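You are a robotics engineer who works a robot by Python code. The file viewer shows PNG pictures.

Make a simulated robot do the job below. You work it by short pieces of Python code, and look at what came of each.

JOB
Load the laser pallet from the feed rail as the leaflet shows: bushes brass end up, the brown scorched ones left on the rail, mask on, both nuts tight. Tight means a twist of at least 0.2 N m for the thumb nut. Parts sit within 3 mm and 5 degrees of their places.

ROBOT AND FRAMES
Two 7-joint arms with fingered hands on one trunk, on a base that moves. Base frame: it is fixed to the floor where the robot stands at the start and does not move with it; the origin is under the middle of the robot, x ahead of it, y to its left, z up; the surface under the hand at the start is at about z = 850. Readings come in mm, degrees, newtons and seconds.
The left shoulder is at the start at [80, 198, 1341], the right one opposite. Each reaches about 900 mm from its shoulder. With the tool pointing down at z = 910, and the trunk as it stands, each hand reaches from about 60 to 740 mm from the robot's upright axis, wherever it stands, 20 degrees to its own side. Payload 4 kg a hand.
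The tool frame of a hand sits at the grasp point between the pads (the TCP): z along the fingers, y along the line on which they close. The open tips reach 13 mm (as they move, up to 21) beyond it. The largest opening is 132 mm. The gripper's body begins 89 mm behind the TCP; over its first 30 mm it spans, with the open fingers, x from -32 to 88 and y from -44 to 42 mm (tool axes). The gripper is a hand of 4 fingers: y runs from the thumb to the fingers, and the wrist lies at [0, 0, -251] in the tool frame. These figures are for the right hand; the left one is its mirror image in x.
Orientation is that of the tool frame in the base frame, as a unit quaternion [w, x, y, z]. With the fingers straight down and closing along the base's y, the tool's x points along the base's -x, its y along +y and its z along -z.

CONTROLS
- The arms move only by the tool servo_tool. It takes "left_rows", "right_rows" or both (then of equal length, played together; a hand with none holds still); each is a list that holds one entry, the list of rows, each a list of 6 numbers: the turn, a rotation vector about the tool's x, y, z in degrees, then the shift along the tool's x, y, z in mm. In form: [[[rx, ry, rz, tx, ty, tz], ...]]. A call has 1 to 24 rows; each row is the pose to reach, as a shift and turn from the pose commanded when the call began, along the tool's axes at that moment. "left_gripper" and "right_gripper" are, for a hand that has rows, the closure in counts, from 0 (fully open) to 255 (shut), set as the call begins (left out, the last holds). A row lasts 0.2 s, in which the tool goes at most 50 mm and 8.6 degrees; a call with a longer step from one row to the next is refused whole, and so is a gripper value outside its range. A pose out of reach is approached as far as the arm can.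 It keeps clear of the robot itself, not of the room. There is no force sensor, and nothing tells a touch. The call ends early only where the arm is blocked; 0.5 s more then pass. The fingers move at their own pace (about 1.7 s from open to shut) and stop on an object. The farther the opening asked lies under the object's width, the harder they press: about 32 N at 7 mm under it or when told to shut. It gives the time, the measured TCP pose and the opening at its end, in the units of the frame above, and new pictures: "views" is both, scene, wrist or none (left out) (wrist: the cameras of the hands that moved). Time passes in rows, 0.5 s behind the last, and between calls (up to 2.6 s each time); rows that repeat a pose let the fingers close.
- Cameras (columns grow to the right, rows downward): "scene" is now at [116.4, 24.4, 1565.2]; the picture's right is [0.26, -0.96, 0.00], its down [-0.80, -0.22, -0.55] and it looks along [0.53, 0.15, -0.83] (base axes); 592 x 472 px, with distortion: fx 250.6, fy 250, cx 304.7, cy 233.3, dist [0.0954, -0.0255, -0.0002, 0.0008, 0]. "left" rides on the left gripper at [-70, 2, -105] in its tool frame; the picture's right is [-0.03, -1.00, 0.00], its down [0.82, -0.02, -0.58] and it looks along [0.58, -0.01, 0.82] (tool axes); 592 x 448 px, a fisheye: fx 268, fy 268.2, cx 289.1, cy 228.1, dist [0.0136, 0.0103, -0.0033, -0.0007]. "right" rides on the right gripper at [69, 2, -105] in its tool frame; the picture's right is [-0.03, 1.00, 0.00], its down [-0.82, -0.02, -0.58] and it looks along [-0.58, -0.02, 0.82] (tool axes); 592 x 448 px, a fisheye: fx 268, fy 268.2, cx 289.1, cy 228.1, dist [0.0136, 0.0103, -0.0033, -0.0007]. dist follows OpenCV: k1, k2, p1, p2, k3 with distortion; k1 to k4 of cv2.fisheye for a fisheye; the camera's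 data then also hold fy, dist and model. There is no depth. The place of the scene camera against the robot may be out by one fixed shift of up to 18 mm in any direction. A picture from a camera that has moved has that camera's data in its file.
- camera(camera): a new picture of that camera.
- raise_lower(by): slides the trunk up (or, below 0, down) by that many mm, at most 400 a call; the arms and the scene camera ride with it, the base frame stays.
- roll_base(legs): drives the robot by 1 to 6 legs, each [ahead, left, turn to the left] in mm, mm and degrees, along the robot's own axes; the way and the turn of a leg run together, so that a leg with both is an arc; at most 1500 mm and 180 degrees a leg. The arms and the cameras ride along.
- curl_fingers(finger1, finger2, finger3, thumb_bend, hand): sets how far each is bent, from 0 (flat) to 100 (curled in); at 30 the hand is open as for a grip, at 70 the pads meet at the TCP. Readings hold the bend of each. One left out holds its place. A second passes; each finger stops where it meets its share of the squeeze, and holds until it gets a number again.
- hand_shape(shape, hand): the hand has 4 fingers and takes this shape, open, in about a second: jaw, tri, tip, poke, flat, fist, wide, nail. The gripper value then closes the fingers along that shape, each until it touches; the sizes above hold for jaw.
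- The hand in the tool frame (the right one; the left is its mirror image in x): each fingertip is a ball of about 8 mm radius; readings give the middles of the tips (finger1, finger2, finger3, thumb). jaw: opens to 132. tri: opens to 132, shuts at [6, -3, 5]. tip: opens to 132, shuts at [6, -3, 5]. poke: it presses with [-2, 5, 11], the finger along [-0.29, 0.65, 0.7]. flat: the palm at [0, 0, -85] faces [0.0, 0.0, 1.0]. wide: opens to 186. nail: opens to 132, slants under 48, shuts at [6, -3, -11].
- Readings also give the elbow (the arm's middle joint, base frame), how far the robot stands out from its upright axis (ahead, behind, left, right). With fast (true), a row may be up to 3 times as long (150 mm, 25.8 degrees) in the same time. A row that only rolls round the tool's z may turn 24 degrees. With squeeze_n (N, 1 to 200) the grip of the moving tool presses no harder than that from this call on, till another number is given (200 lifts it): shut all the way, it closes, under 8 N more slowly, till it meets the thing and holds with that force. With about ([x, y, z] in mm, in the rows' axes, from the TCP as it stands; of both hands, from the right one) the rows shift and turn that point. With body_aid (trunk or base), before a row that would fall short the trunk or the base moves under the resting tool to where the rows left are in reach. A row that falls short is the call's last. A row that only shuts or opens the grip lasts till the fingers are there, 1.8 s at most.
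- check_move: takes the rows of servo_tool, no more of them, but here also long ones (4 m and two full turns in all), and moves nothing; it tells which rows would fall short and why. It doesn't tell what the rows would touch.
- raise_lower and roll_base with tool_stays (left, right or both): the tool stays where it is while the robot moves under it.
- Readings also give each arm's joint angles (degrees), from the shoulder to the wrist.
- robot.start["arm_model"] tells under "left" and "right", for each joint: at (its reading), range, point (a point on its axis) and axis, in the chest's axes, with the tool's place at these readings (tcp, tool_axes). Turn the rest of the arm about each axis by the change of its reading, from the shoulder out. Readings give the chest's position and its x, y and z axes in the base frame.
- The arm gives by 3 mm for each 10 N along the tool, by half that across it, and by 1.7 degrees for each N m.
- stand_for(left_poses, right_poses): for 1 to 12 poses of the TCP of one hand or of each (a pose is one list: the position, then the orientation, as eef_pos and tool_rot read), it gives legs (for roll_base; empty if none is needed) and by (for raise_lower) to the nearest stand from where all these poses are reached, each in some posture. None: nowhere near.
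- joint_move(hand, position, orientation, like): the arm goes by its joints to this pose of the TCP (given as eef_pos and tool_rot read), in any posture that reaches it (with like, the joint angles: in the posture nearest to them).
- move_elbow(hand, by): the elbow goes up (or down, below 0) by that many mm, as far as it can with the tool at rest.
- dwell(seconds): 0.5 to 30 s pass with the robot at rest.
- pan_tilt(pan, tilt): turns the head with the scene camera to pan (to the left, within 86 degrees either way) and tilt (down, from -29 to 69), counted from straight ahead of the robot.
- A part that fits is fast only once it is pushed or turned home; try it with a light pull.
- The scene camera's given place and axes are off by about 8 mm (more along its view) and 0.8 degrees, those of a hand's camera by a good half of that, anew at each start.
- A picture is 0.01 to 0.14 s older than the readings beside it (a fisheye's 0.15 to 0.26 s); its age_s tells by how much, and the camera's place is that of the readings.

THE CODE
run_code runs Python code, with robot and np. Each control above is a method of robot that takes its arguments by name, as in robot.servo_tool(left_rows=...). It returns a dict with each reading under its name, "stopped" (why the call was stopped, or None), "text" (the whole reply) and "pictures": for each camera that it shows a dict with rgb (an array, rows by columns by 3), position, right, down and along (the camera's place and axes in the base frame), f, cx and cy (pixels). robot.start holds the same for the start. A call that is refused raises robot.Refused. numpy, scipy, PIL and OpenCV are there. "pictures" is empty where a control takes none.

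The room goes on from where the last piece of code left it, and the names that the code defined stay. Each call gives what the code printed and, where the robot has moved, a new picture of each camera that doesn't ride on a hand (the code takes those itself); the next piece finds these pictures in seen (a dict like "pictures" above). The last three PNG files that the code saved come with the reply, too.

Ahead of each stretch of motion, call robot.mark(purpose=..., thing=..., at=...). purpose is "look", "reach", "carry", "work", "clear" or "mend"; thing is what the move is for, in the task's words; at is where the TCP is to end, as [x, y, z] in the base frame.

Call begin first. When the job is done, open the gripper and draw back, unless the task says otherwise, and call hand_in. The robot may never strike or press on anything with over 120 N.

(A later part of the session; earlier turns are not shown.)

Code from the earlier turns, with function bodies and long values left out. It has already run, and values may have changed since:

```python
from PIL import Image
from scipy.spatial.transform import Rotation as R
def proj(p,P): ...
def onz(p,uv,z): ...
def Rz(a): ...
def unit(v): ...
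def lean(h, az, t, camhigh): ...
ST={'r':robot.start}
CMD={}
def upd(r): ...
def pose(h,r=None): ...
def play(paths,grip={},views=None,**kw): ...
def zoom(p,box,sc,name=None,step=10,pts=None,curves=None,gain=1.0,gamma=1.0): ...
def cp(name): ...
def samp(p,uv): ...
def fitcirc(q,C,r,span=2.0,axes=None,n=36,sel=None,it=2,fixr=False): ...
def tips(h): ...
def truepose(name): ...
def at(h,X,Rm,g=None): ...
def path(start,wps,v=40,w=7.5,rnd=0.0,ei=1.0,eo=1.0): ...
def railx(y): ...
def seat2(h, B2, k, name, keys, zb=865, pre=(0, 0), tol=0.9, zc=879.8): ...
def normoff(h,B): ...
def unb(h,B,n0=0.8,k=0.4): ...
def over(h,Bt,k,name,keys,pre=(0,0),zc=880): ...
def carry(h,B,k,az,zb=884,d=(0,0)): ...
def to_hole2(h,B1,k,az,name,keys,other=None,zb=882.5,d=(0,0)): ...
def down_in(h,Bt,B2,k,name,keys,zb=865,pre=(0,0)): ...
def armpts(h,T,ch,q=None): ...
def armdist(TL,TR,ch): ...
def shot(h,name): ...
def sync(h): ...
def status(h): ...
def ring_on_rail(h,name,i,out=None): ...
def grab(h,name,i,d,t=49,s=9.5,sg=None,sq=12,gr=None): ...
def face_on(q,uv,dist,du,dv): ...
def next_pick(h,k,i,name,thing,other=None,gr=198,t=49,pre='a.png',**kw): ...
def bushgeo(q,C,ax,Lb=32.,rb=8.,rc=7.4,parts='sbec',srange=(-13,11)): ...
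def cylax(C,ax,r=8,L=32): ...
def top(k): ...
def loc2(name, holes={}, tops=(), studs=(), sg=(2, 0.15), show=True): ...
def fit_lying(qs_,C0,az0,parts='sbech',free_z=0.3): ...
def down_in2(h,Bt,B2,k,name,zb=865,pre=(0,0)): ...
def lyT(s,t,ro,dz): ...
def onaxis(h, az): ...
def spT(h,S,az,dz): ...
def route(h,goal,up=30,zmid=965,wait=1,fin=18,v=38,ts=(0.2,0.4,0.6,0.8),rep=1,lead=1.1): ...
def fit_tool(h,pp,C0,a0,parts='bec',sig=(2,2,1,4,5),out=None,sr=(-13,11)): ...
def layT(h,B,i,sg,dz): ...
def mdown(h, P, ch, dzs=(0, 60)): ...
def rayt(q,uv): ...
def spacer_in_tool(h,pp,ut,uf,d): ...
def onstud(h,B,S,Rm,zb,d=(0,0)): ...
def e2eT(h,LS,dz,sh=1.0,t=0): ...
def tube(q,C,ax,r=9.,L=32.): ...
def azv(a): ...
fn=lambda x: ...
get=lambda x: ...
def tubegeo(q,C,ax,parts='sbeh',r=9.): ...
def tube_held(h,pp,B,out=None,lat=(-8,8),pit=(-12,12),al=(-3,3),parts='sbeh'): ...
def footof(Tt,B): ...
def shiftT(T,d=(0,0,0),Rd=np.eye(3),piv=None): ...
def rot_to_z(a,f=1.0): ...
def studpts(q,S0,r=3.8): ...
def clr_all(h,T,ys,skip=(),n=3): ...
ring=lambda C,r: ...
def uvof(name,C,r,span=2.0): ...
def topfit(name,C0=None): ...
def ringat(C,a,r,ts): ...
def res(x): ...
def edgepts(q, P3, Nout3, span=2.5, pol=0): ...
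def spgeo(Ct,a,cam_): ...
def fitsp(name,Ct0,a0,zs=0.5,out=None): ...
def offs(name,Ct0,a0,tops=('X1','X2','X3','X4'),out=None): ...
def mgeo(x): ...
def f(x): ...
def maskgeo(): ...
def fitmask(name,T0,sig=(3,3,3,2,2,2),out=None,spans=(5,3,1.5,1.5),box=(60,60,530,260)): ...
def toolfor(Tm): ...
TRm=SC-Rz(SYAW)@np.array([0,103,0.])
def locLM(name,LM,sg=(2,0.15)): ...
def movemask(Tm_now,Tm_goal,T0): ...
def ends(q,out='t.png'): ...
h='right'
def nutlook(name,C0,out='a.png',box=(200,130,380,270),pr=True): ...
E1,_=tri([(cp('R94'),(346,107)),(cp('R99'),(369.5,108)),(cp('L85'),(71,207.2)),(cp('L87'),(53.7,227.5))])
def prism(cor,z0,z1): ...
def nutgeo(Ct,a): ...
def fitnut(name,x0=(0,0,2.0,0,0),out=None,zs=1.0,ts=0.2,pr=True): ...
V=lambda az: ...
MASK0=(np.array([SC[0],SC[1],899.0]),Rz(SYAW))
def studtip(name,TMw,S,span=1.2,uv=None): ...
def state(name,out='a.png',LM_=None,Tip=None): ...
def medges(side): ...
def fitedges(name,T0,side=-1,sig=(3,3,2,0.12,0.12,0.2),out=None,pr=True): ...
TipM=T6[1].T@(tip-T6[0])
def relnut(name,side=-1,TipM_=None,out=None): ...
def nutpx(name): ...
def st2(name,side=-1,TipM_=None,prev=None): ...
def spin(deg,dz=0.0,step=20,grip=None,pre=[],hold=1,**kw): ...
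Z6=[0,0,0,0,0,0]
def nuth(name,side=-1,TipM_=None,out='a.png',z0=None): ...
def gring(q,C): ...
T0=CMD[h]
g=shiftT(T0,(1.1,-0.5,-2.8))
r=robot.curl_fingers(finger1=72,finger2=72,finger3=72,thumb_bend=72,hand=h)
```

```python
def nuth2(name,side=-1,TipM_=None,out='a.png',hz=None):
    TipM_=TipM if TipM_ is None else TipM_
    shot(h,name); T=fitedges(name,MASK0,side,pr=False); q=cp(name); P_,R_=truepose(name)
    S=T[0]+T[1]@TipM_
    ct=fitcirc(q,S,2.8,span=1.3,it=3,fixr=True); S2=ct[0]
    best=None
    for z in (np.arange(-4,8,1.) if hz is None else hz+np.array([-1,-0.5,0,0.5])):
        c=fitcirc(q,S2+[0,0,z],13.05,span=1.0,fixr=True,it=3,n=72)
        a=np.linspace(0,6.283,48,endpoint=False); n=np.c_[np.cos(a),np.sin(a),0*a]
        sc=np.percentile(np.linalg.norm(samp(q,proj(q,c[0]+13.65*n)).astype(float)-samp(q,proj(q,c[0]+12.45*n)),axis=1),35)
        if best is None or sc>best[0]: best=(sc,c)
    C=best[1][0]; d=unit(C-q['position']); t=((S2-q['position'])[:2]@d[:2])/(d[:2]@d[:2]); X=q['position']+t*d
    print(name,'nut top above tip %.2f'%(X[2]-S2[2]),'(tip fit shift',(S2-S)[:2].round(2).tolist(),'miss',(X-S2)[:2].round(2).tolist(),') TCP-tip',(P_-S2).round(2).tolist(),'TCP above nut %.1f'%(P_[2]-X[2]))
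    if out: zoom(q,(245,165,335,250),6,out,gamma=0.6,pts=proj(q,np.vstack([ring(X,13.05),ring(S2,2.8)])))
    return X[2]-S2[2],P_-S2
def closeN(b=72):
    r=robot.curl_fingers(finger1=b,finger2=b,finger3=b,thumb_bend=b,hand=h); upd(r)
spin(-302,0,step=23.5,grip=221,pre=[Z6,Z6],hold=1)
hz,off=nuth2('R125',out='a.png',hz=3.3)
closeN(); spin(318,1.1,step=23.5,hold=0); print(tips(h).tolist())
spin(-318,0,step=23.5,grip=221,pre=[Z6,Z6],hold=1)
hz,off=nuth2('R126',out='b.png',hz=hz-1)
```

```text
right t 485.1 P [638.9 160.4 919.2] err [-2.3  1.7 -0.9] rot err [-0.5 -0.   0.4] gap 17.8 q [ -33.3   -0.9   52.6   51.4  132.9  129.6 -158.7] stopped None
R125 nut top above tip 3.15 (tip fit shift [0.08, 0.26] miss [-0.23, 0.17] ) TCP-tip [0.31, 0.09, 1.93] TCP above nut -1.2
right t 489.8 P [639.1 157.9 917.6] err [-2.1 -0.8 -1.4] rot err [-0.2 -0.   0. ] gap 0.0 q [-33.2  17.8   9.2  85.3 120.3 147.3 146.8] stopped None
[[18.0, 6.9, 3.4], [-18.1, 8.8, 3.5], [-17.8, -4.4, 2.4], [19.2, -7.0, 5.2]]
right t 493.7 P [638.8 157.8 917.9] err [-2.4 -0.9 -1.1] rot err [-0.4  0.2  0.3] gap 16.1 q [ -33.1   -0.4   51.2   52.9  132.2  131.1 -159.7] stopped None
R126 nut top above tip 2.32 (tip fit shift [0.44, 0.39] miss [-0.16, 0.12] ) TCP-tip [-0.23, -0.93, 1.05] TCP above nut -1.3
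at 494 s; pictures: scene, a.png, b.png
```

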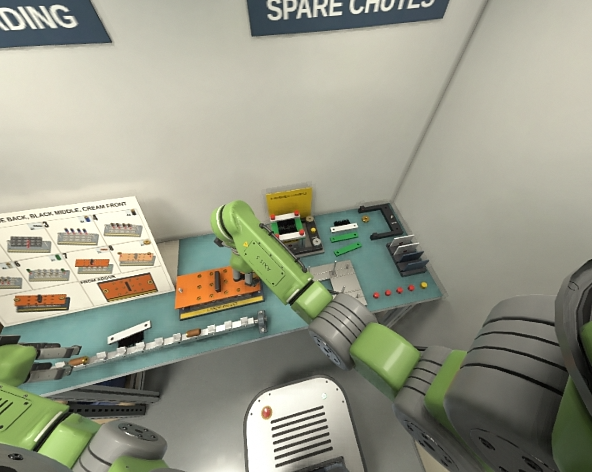

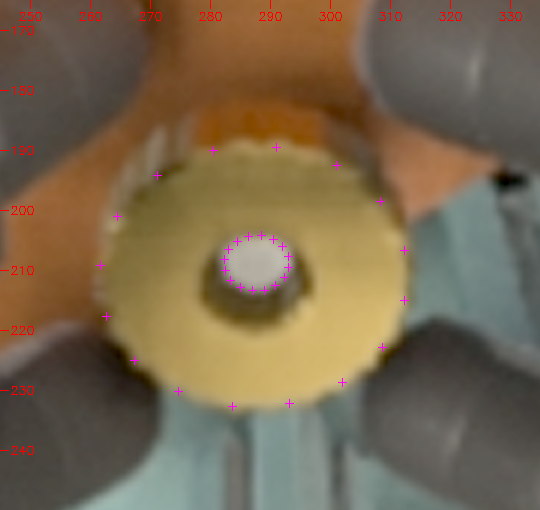

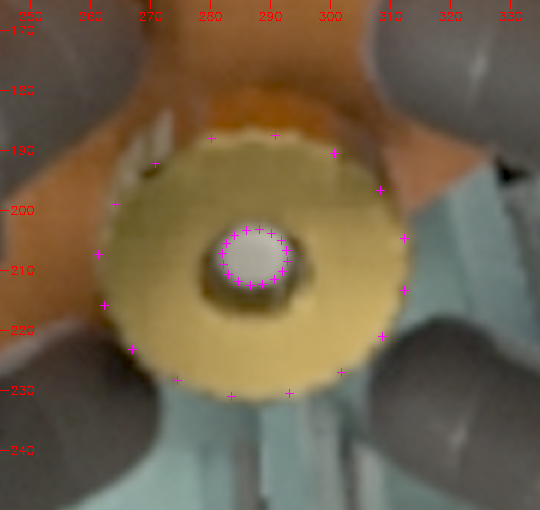

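```python
def back(deg,lift=4.0,grip=222,dxy=(0,0),dz=0.0,step=23.5):
    # open, rise a little, wind back, sink again (dxy in the base frame, dz down)
    T0=CMD['right']; n=int(np.ceil(abs(deg)/step)); w=np.ones(n+1); w[0]=w[-1]=0.5; f=np.cumsum(w)/w.sum()
    e=T0[1].T@np.array([dxy[0],dxy[1],0.])
    rows=[Z6,[0,0,0,0,0,-lift*0.6],[0,0,0,0,0,-lift]]+[[0,0,float(-deg*t),0,0,-lift] for t in f]
    rows+=[[0,0,float(-deg),float(e[0]),float(e[1]),float(dz)]]*2
    r=robot.servo_tool(right_rows=[rows],right_gripper=grip); upd(r)
    CMD['right']=(T0[0]+T0[1]@np.array([e[0],e[1],dz]),T0[1]@Rz(-deg))
    if r['stopped']: print('STOPPED',r['stopped'],r['text'][:400])
    status('right')
HZ=[3.15,2.32]
for i,nm in enumerate(('R127','R128')):
    closeN(); spin(318,0.0,step=23.5,hold=0); print(tips(h).tolist())
    back(318,lift=3.5,dxy=(0,0.4 if i==0 else 0),dz=0.0)
    hz,off=nuth2(nm,out='ab'[i]+'.png',hz=hz-0.8); HZ.append(round(hz,2))
print(HZ)
```

```text
right t 498.4 P [638.5 158.7 917.6] err [-2.7  0.  -1.4] rot err [-0.1 -0.1 -0.2] gap 0.0 q [-33.2  18.3   7.9  86.5 119.9 147.7 146.6] stopped None
[[17.8, 6.9, 3.4], [-17.7, 5.2, 1.7], [-17.2, -4.5, 3.7], [18.5, -6.4, 4.3]]
right t 502.5 P [641.3 159.1 918. ] err [ 0.1  0.  -1. ] rot err [-0.4  0.1  0.3] gap 17.4 q [ -33.1   -0.9   52.9   51.   133.   129.7 -158.6] stopped None
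R127 nut top above tip 1.86 (tip fit shift [0.1, 0.54] miss [-0.08, 0.06] ) TCP-tip [1.12, -0.56, 4.2] TCP above nut 2.3
right t 507.2 P [639.  158.4 917.7] err [-2.2 -0.7 -1.3] rot err [-0.3 -0.   0. ] gap 0.0 q [-33.3  18.    9.3  85.2 119.8 147.6 146.6] stopped None
[[18.4, 5.8, 3.9], [-18.3, 8.3, 3.7], [-18.4, -4.8, 3.3], [19.5, -8.3, 4.5]]
right t 511.4 P [639.  158.3 917.5] err [-2.2 -0.8 -1.5] rot err [-0.2  0.3  0.2] gap 18.4 q [ -33.1   -1.6   54.6   49.4  133.6  128.8 -158. ] stopped None
R128 nut top above tip 0.55 (tip fit shift [0.23, 0.51] miss [-0.19, 0.14] ) TCP-tip [0.25, -0.05, 2.95] TCP above nut 2.4
[3.15, 2.32, 1.86, 0.55]
at 511 s; pictures: scene, a.png, b.png
```

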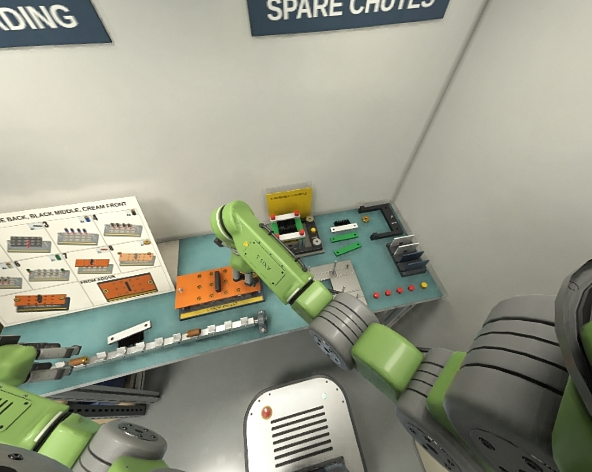

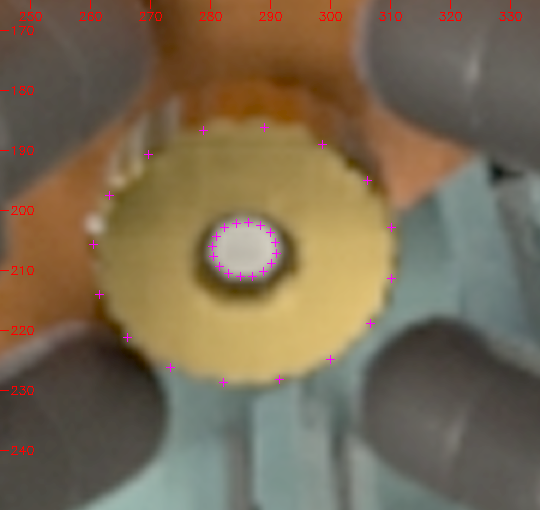

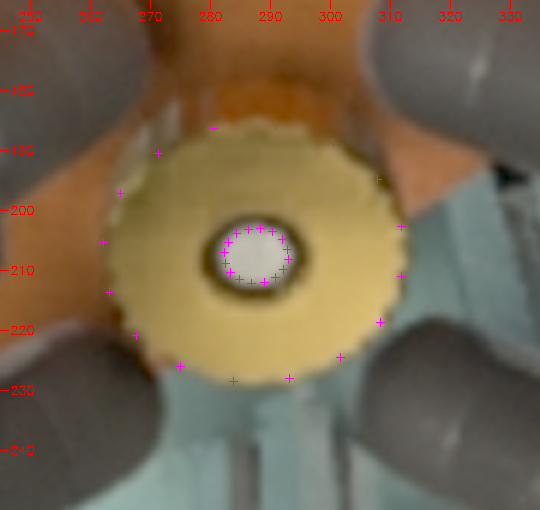

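```python
play({h:[shiftT(CMD[h],(0,0,-1.5))]})
for i,nm in enumerate(('R129','R130')):
    closeN(); spin(318,0.5,step=23.5,hold=0); print(tips(h).tolist())
    back(318,lift=5,dz=0.4)
    hz,off=nuth2(nm,out='ab'[i]+'.png',hz=hz-0.8); HZ.append(round(hz,2))
print(HZ)
Image.fromarray(cp('R130')['rgb']).resize((1184,896),Image.BICUBIC).save('c.png')
```

```text
right t 511.9 P [638.8 159.3 914.2] err [-2.4  0.2 -3.3] rot err [-0.2  0.3  0.1] gap 18.4 q [ -33.2   -1.5   54.3   49.5  133.8  128.5 -157.6] stopped None
right t 516.7 P [641.  158.3 915.6] err [-0.2 -0.8 -1.4] rot err [-0.3  0.3  0.3] gap 0.2 q [-33.1  17.4  10.6  84.  120.7 146.8 146.9] stopped None
[[17.7, 6.0, 4.1], [-17.9, 8.8, 4.9], [-18.1, -4.4, 2.7], [19.3, -7.6, 4.9]]
right t 520.8 P [638.8 159.9 915.8] err [-2.4  0.8 -0.8] rot err [-0.1  0.1  0.3] gap 15.3 q [ -33.1   -2.    55.5   48.4  134.5  127.6 -157.3] stopped None
R129 nut top above tip -0.21 (tip fit shift [0.12, 0.69] miss [-0.09, 0.06] ) TCP-tip [0.52, 0.59, 3.73] TCP above nut 3.9
right t 525.6 P [640.4 157.2 916. ] err [-0.8 -1.9 -0.1] rot err [-0.1 -0.2  0. ] gap 0.0 q [-33.2  16.7  11.6  83.4 121.1 146.  147.9] stopped None
[[17.4, 6.2, 3.8], [-17.3, 3.4, 2.2], [-18.4, -5.4, 4.5], [19.9, -3.7, 3.7]]
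right t 529.8 P [640.  159.6 914.7] err [-1.2  0.5 -1. ] rot err [-0.1  0.1  0.3] gap 18.0 q [ -33.2   -2.1   55.8   47.9  134.7  127.  -156.9] stopped None
R130 nut top above tip -0.11 (tip fit shift [0.18, 0.45] miss [-0.17, 0.12] ) TCP-tip [0.33, -0.06, 1.44] TCP above nut 1.6
[3.15, 2.32, 1.86, 0.55, -0.21, -0.11]
at 530 s; pictures: scene, a.png, b.png, c.png
```

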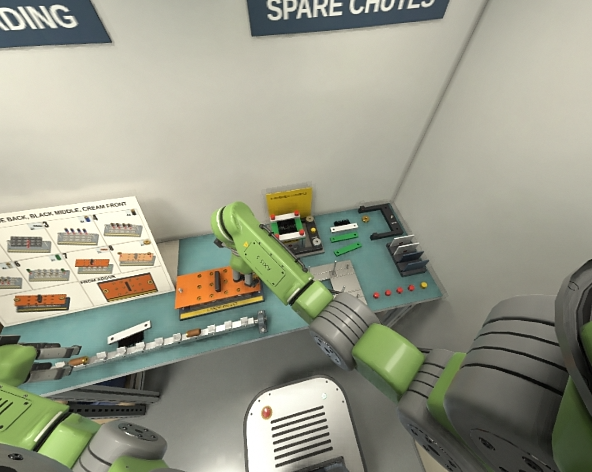

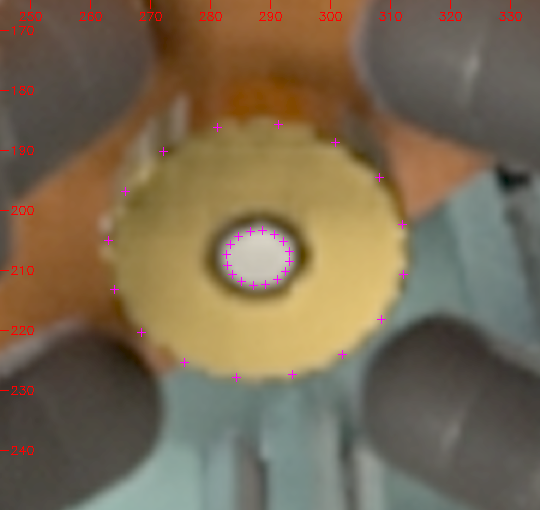

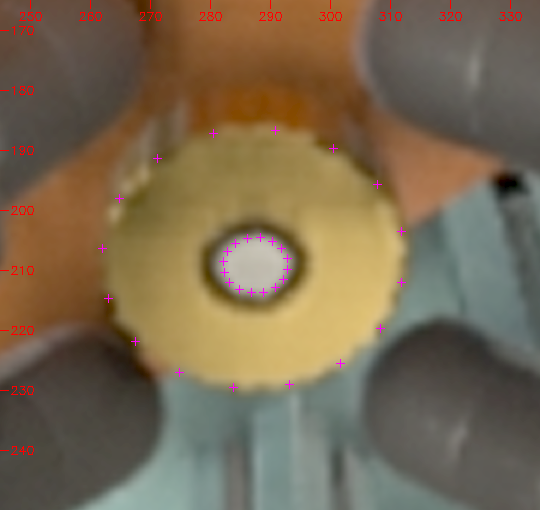

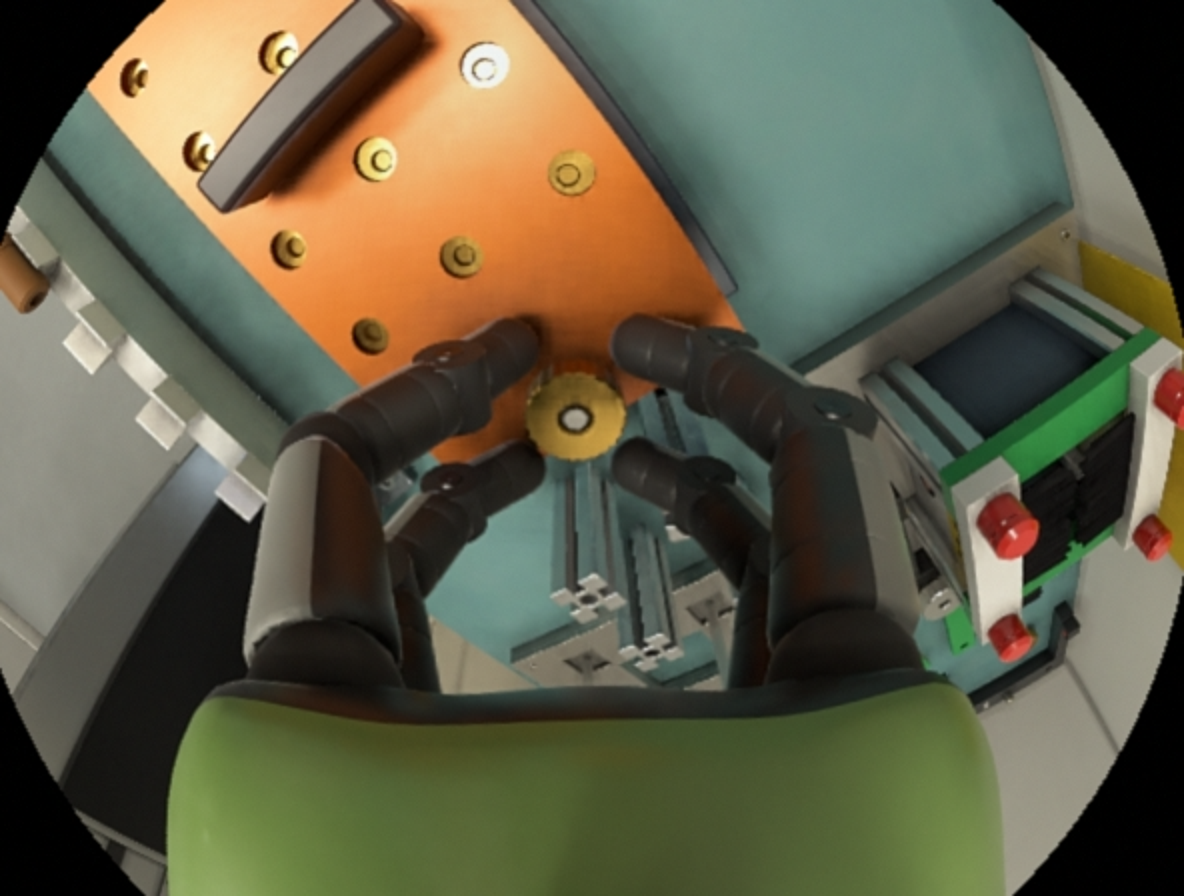

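```python
play({h:[shiftT(CMD[h],(0,0,-2.0))]})
closeN(); print(tips(h).tolist()); status(h)
hz_,off=nuth2('R131',out='a.png',hz=hz)
spin(60,0.1,step=20,hold=1); print(tips(h).tolist())
shot(h,'R132'); zoom(cp('R132'),(225,145,355,260),6,'b.png',gamma=0.6); zoom(cp('R131'),(225,145,355,260),6,'a.png',gamma=0.6)
Image.fromarray(np.hstack([np.array(Image.open('a.png')),np.array(Image.open('b.png'))])).save('b.png'); import os; os.remove('a.png')
```

```text
right t 530.2 P [639.2 160.2 913.7] err [-2.   1.1 -0. ] rot err [-0.1 -0.1  0.2] gap 18.1 q [ -33.2   -2.1   55.6   48.   135.   126.7 -156.5] stopped None
[[17.6, 12.0, 6.1], [-18.1, 7.8, 4.3], [-18.2, -13.1, 5.9], [19.0, -3.7, 4.0]]
right t 531.1 P [641.1 158.2 913.9] err [-0.1 -0.9  0.2] rot err [-0.2 -0.1  0.1] gap 2.2 q [ -33.2   -2.    55.6   47.9  134.9  126.8 -156.6] stopped None
R131 nut top above tip -0.03 (tip fit shift [0.0, -0.02] miss [-0.03, 0.02] ) TCP-tip [0.87, 0.24, -1.35] TCP above nut -1.3
right t 532.4 P [638.2 159.6 913.8] err [-3.   0.5  0.2] rot err [-0.3  0.   0.6] gap 6.5 q [-33.2   1.   47.6  55.3 131.9 131.2 -99.8] stopped None
[[18.1, 17.2, 6.7], [-18.2, 6.8, 4.9], [-18.1, -12.0, 4.9], [19.2, -5.3, 4.0]]
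at 532 s; pictures: scene, b.png
```

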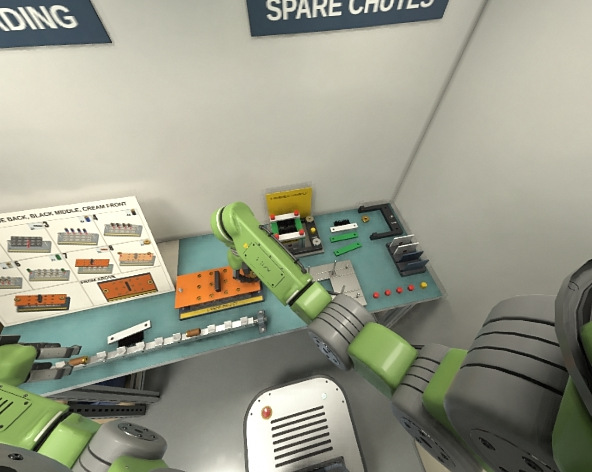

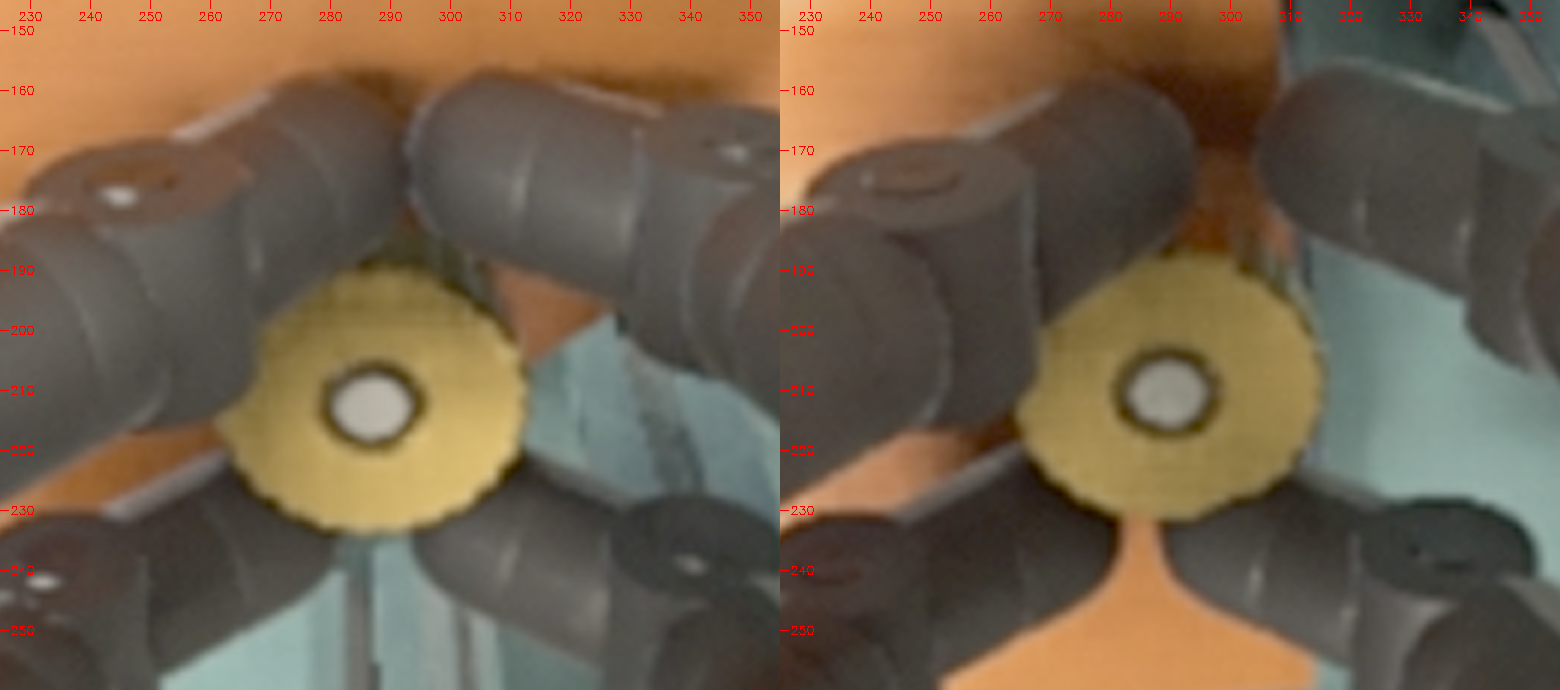

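```python
def unwrap(name,hz,side=-1,TipM_=None):
    TipM_=TipM if TipM_ is None else TipM_
    T=fitedges(name,MASK0,side,pr=False); q=cp(name); S=T[0]+T[1]@TipM_
    ct=fitcirc(q,S,2.8,span=1.3,it=3,fixr=True); c=fitcirc(q,ct[0]+[0,0,hz],13.05,span=1.0,fixr=True,it=3,n=72)
    a=np.radians(np.arange(0,360,0.5))+np.arctan2(T[1][1,0],T[1][0,0]); rs=np.arange(11,15.5,0.1)
    im=np.stack([samp(q,proj(q,c[0]+r*np.c_[np.cos(a),np.sin(a),0*a])) for r in rs])
    return im.astype(float),a,rs
rows=[];prof={}
for n,z in zip(('R122','R125','R126','R127','R128','R129','R130'),(4.3,3.15,2.3,1.8,0.5,-0.2,-0.1)):
    im,a,rs=unwrap(n,z); rows.append(im); rows.append(np.zeros((3,720,3)))
    b=im[(rs>12.5)&(rs<13.6)].mean(0); b=b[:,1]; 
    from scipy.ndimage import gaussian_filter1d as gf
    prof[n]=gf(b,2,mode='wrap')-gf(b,14,mode='wrap')
A_=np.clip(255*(np.vstack(rows)/255)**0.7,0,255).astype(np.uint8); Image.fromarray(A_).resize((1800,A_.shape[0]*3),Image.BICUBIC).save('a.png')
Fs={n:np.fft.rfft(p_) for n,p_ in prof.items()}
pw=sum(np.abs(f_)**2 for f_ in Fs.values()); k=np.argsort(-pw)[:5]; print(k,pw[k].round(-3))
for n,f_ in Fs.items(): print(n,[(int(kk),int(np.abs(f_[kk])),int(np.degrees(np.angle(f_[kk])))) for kk in k[:2]])
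```

```text
code274:14: RuntimeWarning: invalid value encountered in power
  A_=np.clip(255*(np.vstack(rows)/255)**0.7,0,255).astype(np.uint8); Image.fromarray(A_).resize((1800,A_.shape[0]*3),Image.BICUBIC).save('a.png')
code274:14: RuntimeWarning: invalid value encountered in cast
  A_=np.clip(255*(np.vstack(rows)/255)**0.7,0,255).astype(np.uint8); Image.fromarray(A_).resize((1800,A_.shape[0]*3),Image.BICUBIC).save('a.png')
[24 23 25 20 16] [17518000.  4938000.  4867000.  3314000.  2798000.]
R122 [(24, 426, -158), (23, 423, -128)]
R125 [(24, 1577, 5), (23, 120, -18)]
R126 [(24, 1463, 156), (23, 709, -158)]
R127 [(24, 1699, -47), (23, 1042, -20)]
R128 [(24, 1823, -165), (23, 882, -131)]
R129 [(24, 2110, -126), (23, 1157, -71)]
R130 [(24, 1427, -68), (23, 1018, -24)]
at 532 s; pictures: a.png
```

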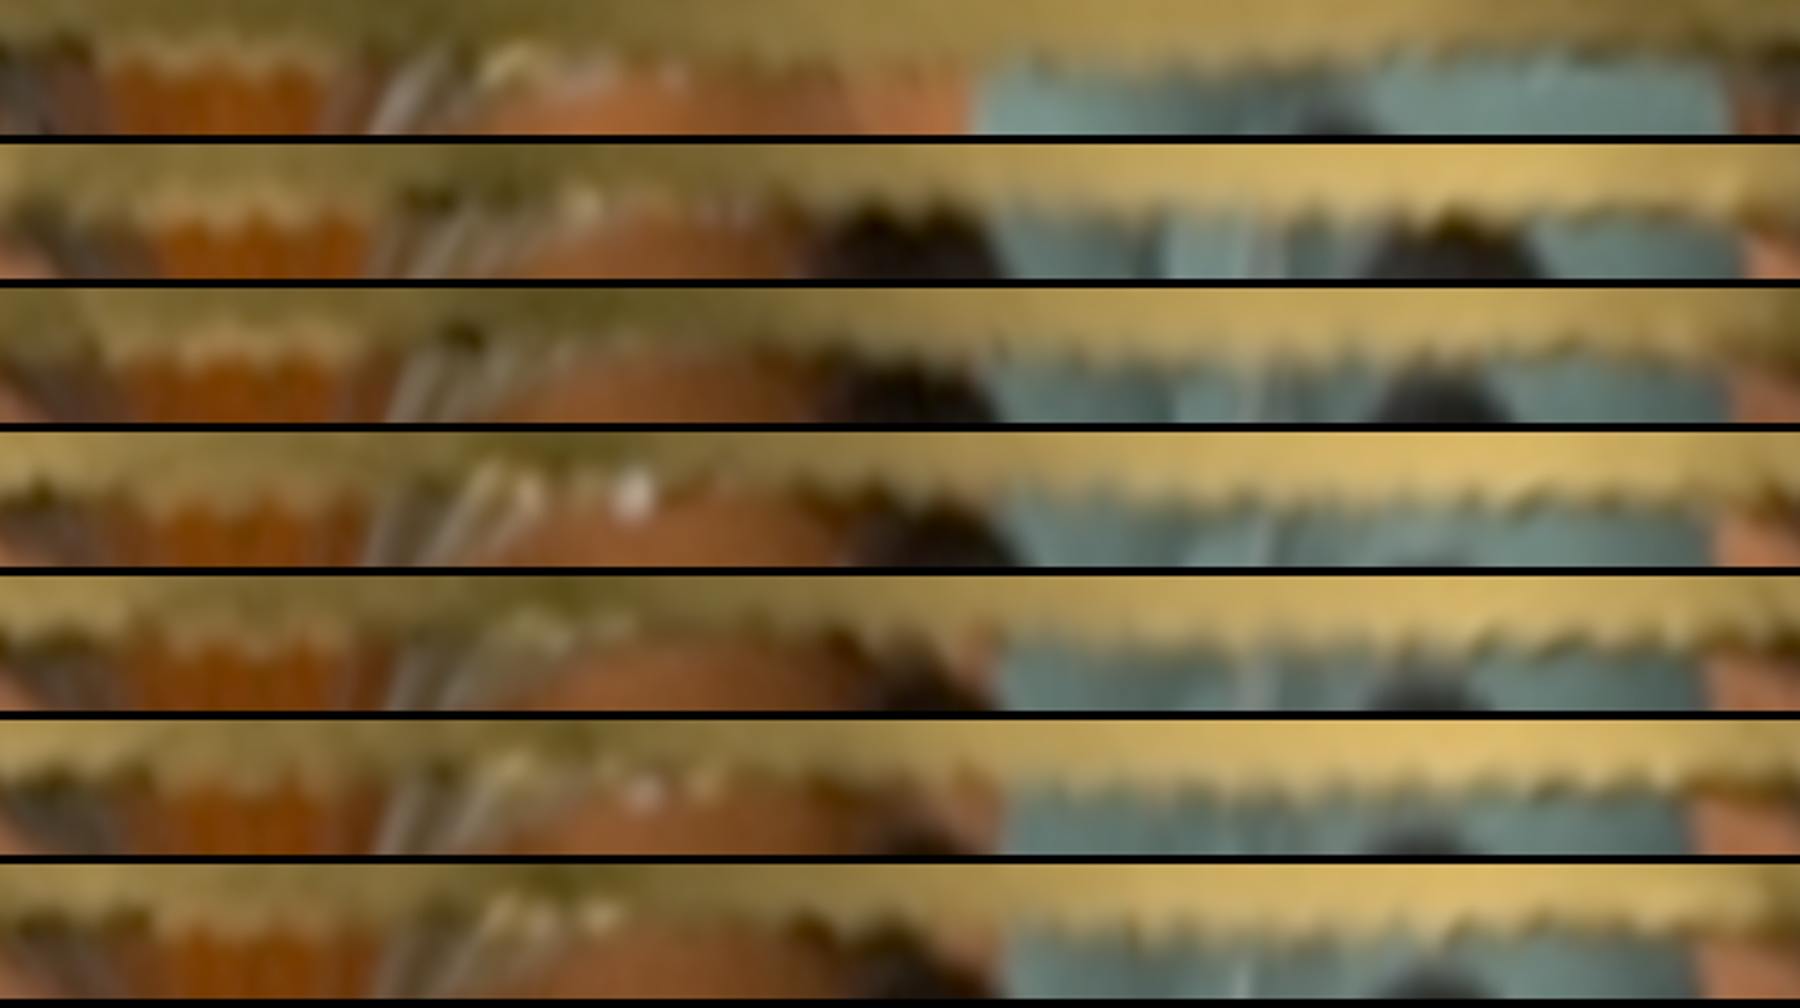

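```python
def phase(name,hz,side=-1,TipM_=None):
    im,a,rs=unwrap(name,hz,side,TipM_)
    b=im[(rs>12.5)&(rs<13.6)].mean(0)[:,1]; p_=gf(b,2,mode='wrap')-gf(b,14,mode='wrap')
    p_=p_/np.sqrt(gf(p_**2,30,mode='wrap')+4)
    e=p_*np.exp(-1j*24*np.radians(np.arange(0,360,0.5)))
    # sign: a tooth is brighter than the ground where the ground is darker than the brass
    sg=np.sign(gf(im[rs<12.2].mean(0)[:,1]-im[rs>14].mean(0)[:,1],6,mode='wrap')); e=e*sg
    z=e.sum(); qs_=[int(np.degrees(np.angle(e[i*180:(i+1)*180].sum()))) for i in range(4)]
    return int(np.degrees(np.angle(z))),int(abs(z)),qs_
for n,z in zip(('R125','R126','R127','R128','R129','R130'),(3.15,2.3,1.8,0.5,-0.2,-0.1)): print(n,phase(n,z))
T0=CMD[h]
play({h:[shiftT(T0,(0.3,0,1.5)),shiftT(T0,(0.6,0,2.2)),shiftT(T0,(0.6,0,2.2))]},grip={h:224}); print(tips(h).tolist())
hz,off=nuth2('R133',out='a.png',hz=0); print(phase('R133',hz))
```

```text
R125 (12, 266, [11, 23, -14, 23])
R126 (165, 208, [153, 178, 126, -151])
R127 (-40, 243, [-34, -155, -52, -18])
R128 (-169, 268, [-155, 146, 141, -136])
R129 (-128, 314, [-108, -171, -158, -85])
R130 (-74, 190, [-76, -117, -151, -23])
right t 533.5 P [639.5 161.4 914. ] err [-2.3  2.3 -1.8] rot err [-0.5  0.   0.5] gap 17.1 q [-33.3   0.8  47.9  55.4 131.7 131.4 -99.8] stopped None
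[[17.8, 20.2, 6.1], [-18.3, 16.0, 5.5], [-18.6, -16.3, 5.5], [18.7, -13.2, 5.6]]
R133 nut top above tip 0.13 (tip fit shift [0.3, -0.06] miss [-0.0, -0.03] ) TCP-tip [-0.67, 1.55, -1.57] TCP above nut -1.7
(-70, 240, [-85, -112, -23, -56])
at 533 s; pictures: scene, a.png
```

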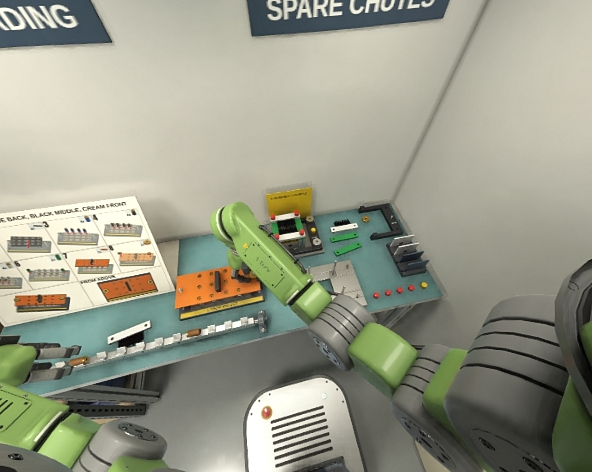

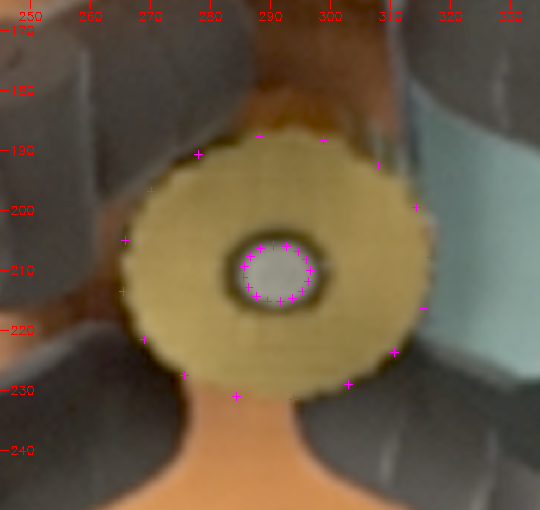

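```python
T0=CMD[h]
play({h:[shiftT(T0,(0.4,-1.0,2.2))]*2})
closeN(); print(tips(h).tolist()); status(h)
hz_,off=nuth2('R134',out='a.png',hz=0)
print(off)
```

```text
right t 534.0 P [639.  159.1 917.4] err [-3.2  1.  -0.6] rot err [-0.5  0.   0.4] gap 17.1 q [ -33.3    0.7   48.3   55.5  131.3  131.9 -100. ] stopped None
[[18.8, 8.3, 4.1], [-18.5, 7.0, 4.2], [-18.2, -5.5, 3.7], [18.5, -6.1, 4.2]]
right t 535.3 P [639.6 158.  917.2] err [-2.6 -0.1 -0.8] rot err [-0.6  0.1  0.4] gap 0.1 q [ -33.3    0.7   48.3   55.4  131.3  132.  -100.1] stopped None
R134 nut top above tip -0.81 (tip fit shift [0.13, 0.01] miss [0.01, 0.18] ) TCP-tip [-1.33, 1.14, 0.69] TCP above nut 1.5
[-1.3  1.1  0.7]
at 535 s; pictures: scene, a.png
```

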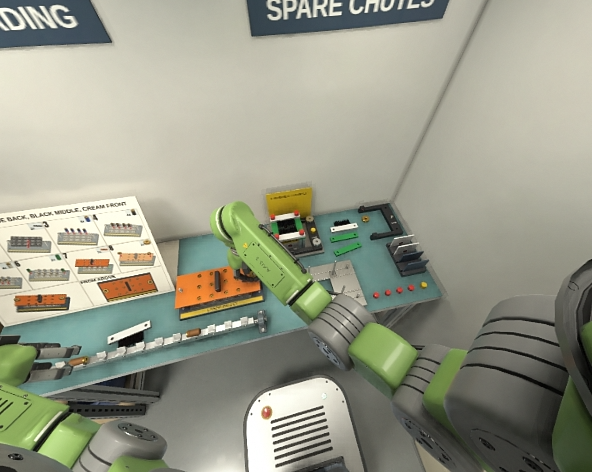

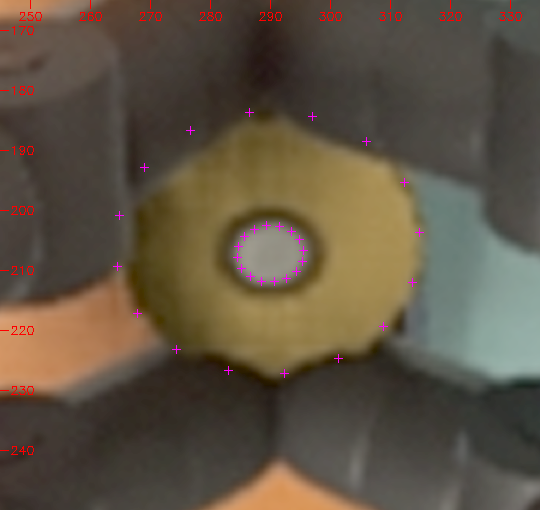

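```python
spin(47,0.3,step=16,hold=1); print(tips(h).tolist())
T0=CMD[h]; play({h:[T0,T0]},grip={h:215}); print(tips(h).tolist())
hz,off=nuth2('R135',out='a.png',hz=0); print(phase('R135',hz))
Image.fromarray(cp('R135')['rgb']).resize((1184,896),Image.BICUBIC).save('b.png')
```

```text
right t 536.8 P [640.  159.3 916.2] err [-2.2  1.2 -1.5] rot err [-0.4  0.1  0.2] gap 0.1 q [-33.2   3.6  41.4  61.2 129.3 135.1 -55.2] stopped None
[[18.2, 7.6, 4.0], [-18.5, 7.0, 4.2], [-18.2, -5.5, 3.7], [19.4, -5.7, 5.6]]
right t 537.7 P [640.4 159.4 916.4] err [-1.8  1.3 -1.3] rot err [-0.4  0.1  0.2] gap 19.4 q [-33.2   3.5  41.4  61.3 129.2 135.1 -55.2] stopped None
[[17.6, 18.7, 4.8], [-18.8, 19.0, 5.9], [-18.4, -19.0, 5.5], [19.3, -17.4, 6.3]]
R135 nut top above tip -0.24 (tip fit shift [-0.05, -0.32] miss [-0.07, -0.05] ) TCP-tip [1.78, 1.59, 0.7] TCP above nut 0.9
(-79, 325, [-111, -63, -64, -72])
at 538 s; pictures: scene, a.png, b.png
```

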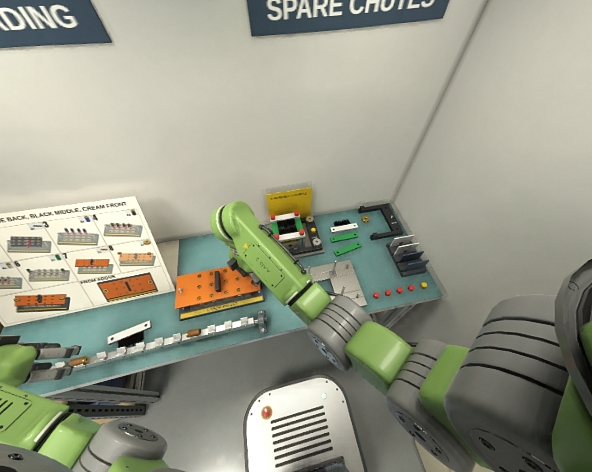

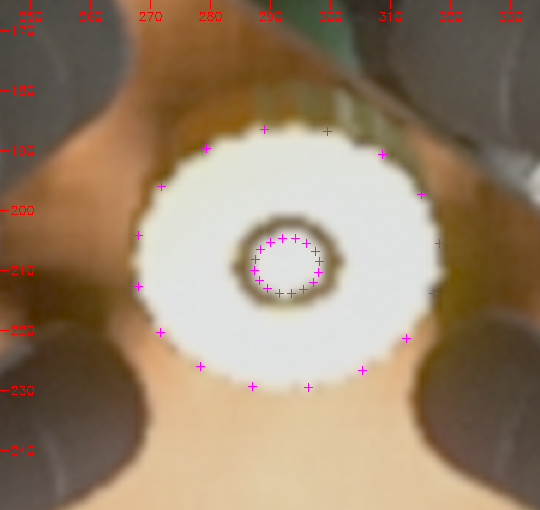

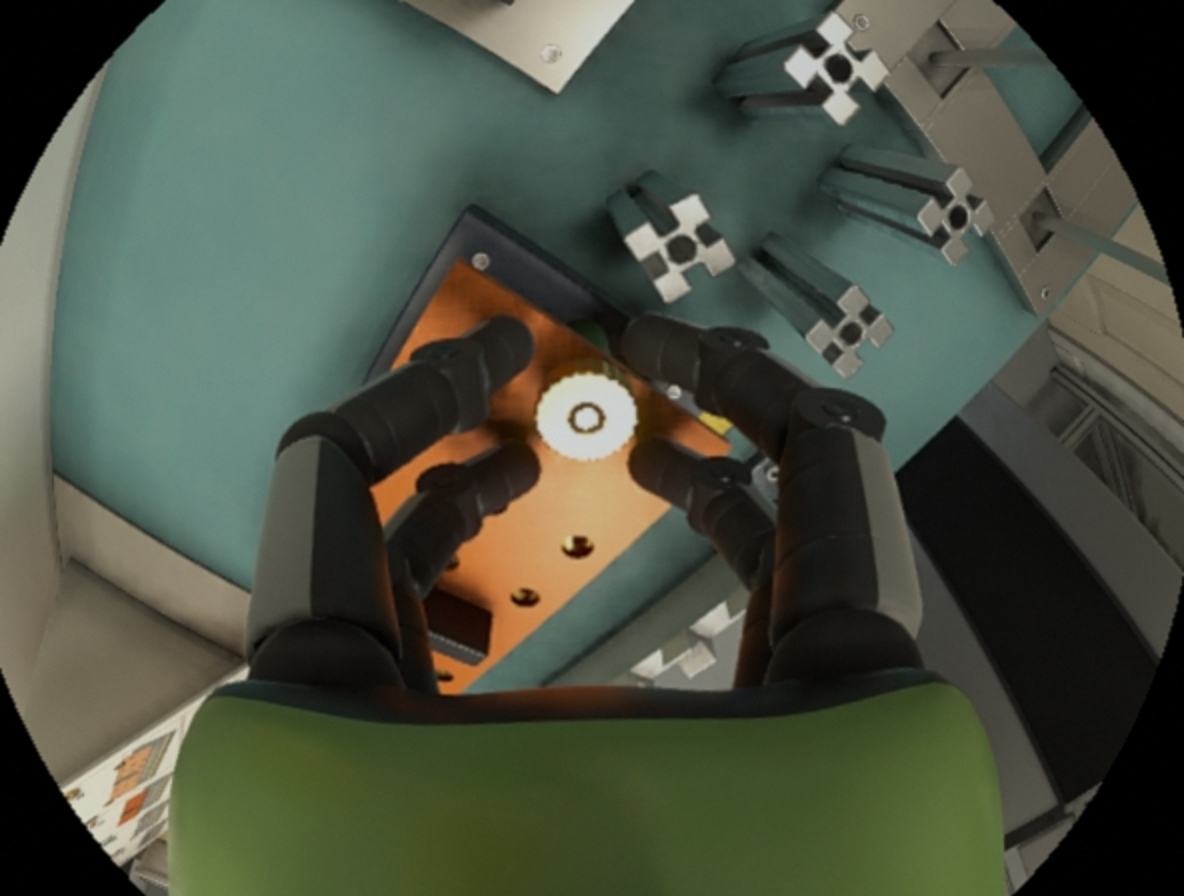

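```python
q=cp('R135'); T_=fitedges('R135',MASK0,pr=False); E_=onz(q,(340.5,124),T_[0][2]+12.4)[0]; print('extrusion in mask frame',(T_[1].T@(E_-T_[0])).round(1),'before',(MASK0[1].T@(E1-MASK0[0])).round(1))
P_,R_=truepose('R135'); T0=CMD[h]
GPN=np.array([18.4,0,5.5])
azc=np.degrees(np.arctan2(T0[1][1,0],T0[1][0,0])); print(azc)
Rp=lean(h,azc,3,False)
Sread=P_-off
X=Sread+[0,0,-3.6]
g=at(h,X,Rp,GPN); g=(g[0]+0.6*(T0[0]-P_),g[1])
gm=at(h,TRm+[0,0,-3.6],Rp,GPN)
for a_ in (0,20,40,60,80):
    print(a_,clr_all(h,shiftT(gm,(0,0,0),Rz(-a_),TRm),(24,24,24,24),skip=('tR',),n=2))
print(g[0]-T0[0])
p=[T0,shiftT(T0,(0,0,0.5))]+path(T0,[g],v=8,eo=1.5)+[g,g]
play({h:p},grip={h:194},squeeze_n=30); print(tips(h).tolist())
hz,off=nuth2('R136',out=None,hz=0); print(phase('R136',hz))
P_,R_=truepose('R136'); print('stud tip in tool',(R_.T@-off).round(2).tolist())
zoom(cp('R136'),(200,120,380,260),6,'a.png',gamma=0.8)
```

```text
extrusion in mask frame [   8.5 -152.1   12.4] before [   9.3 -153.1   12.4]
-53.000000000000014
0 [(3.6, 'mask', 'th2'), (9.8, 'Y1', 'f32')]
20 [(3.6, 'mask', 'f12'), (10.5, 'Y1', 'f32')]
40 [(3.7, 'mask', 'th2'), (11.9, 'X1', 'f32')]
60 [(3.6, 'mask', 'th2'), (9.8, 'Y1', 'f22')]
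80 [(3.6, 'mask', 'f12'), (9.7, 'Y1', 'f22')]
[-13.5  13.4   1.6]
right t 539.9 P [627.3 172.7 918.7] err [-1.4  1.3 -0.6] rot err [-0.3  0.1  0.1] gap 30.1 q [-33.7   2.9  41.7  62.2 131.5 136.5 -54.8] stopped None
[[17.5, 22.9, 5.1], [-18.3, 23.8, 6.5], [-17.6, -23.7, 6.1], [19.3, -23.7, 6.3]]
R136 nut top above tip 0.60 (tip fit shift [-0.09, -0.79] miss [0.19, 0.15] ) TCP-tip [-11.26, 14.51, 3.13] TCP above nut 2.5
(-74, 351, [-108, -89, -67, -48])
stud tip in tool [18.5, -0.22, 2.22]
at 540 s; pictures: scene, a.png
```

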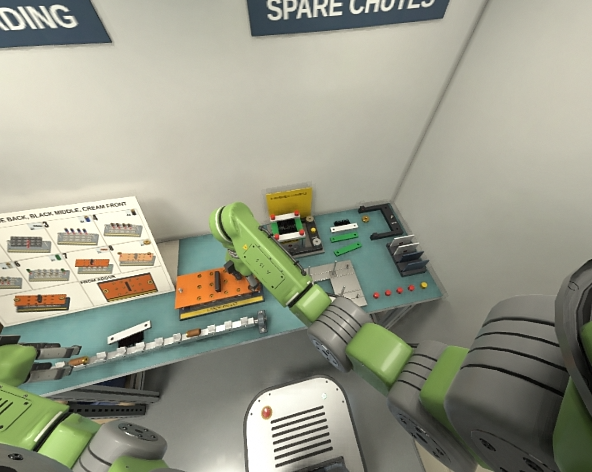

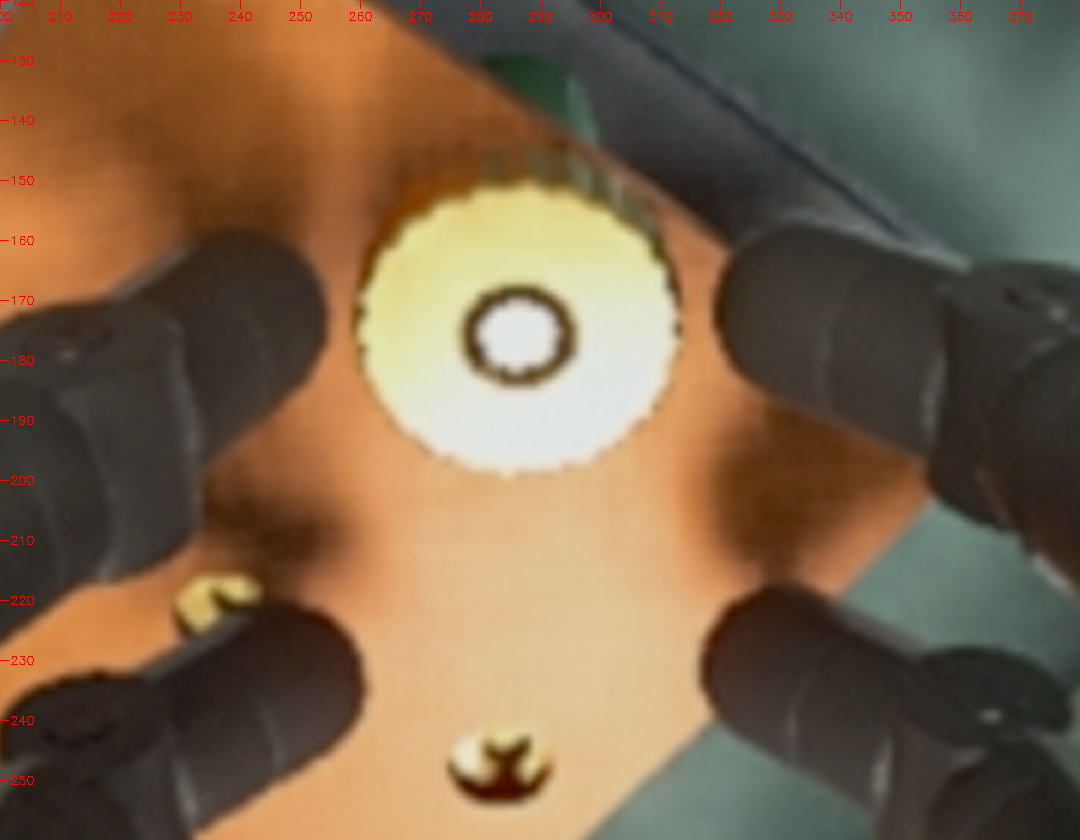

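```python
play({h:[shiftT(CMD[h],(0,0,-1.2))]})
r=robot.curl_fingers(finger1=68,thumb_bend=68,hand=h); upd(r); status(h); print(tips(h).tolist(),r['right_bend'])
shot(h,'R137')
def twist(deg,piv_tool=np.array([18.5,0,5.0]),step=6,hold=1):
    T0=CMD[h]; piv=T0[0]+T0[1]@piv_tool; n=int(np.ceil(abs(deg)/step))
    p=[shiftT(T0,(0,0,0),Rz(-deg*(i+1)/n),piv) for i in range(n)]; p+=[p[-1]]*hold
    play({h:p}); P_,R_=pose(h)
    print('  roll lag %.2f'%R.from_matrix(R_@CMD[h][1].T).as_rotvec(degrees=True)[2],tips(h).tolist())
twist(24)
shot(h,'R138')
def two(n1,n2,box=(230,125,350,225),out='t.png'):
    ims=[]
    for n in (n1,n2):
        zoom(cp(n),box,7,out,gamma=0.8); ims.append(np.array(Image.open(out)))
    Image.fromarray(np.hstack(ims)).save(out)
two('R137','R138')
for n in ('R137','R138'): print(n,phase(n,0))
```

```text
right t 540.5 P [627.5 173.1 917. ] err [-1.2  1.7 -1.1] rot err [-0.3  0.1  0.1] gap 30.1 q [-33.7   3.   41.4  62.3 131.8 136.1 -54.4] stopped None
right t 541.7 P [631.7 176.4 919. ] err [3.  5.  0.9] rot err [-0.3 -0.2  0.4] gap 20.6 q [-33.8   3.3  41.4  62.2 131.8 136.  -54.5] stopped None
[[18.0, 23.5, 9.1], [-18.3, 23.8, 6.5], [-17.6, -23.7, 6.1], [17.7, -13.5, 6.7]] [60.0, 60.0, 61.0, 69.0]
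right t 543.2 P [634.6 174.8 918.1] err [-1.   0.2  0. ] rot err [-0.2 -0.1  0.4] gap 20.3 q [-33.7   5.5  36.9  65.1 131.9 135.6 -30.4] stopped None
  roll lag 0.40 [[18.2, 17.9, 7.1], [-18.1, 23.6, 6.0], [-17.6, -23.7, 6.1], [25.4, -16.1, 4.7]]
R137 (-72, 280, [-67, -96, -68, -62])
R138 (-46, 233, [-150, -60, -32, -33])
at 543 s; pictures: scene, t.png
```

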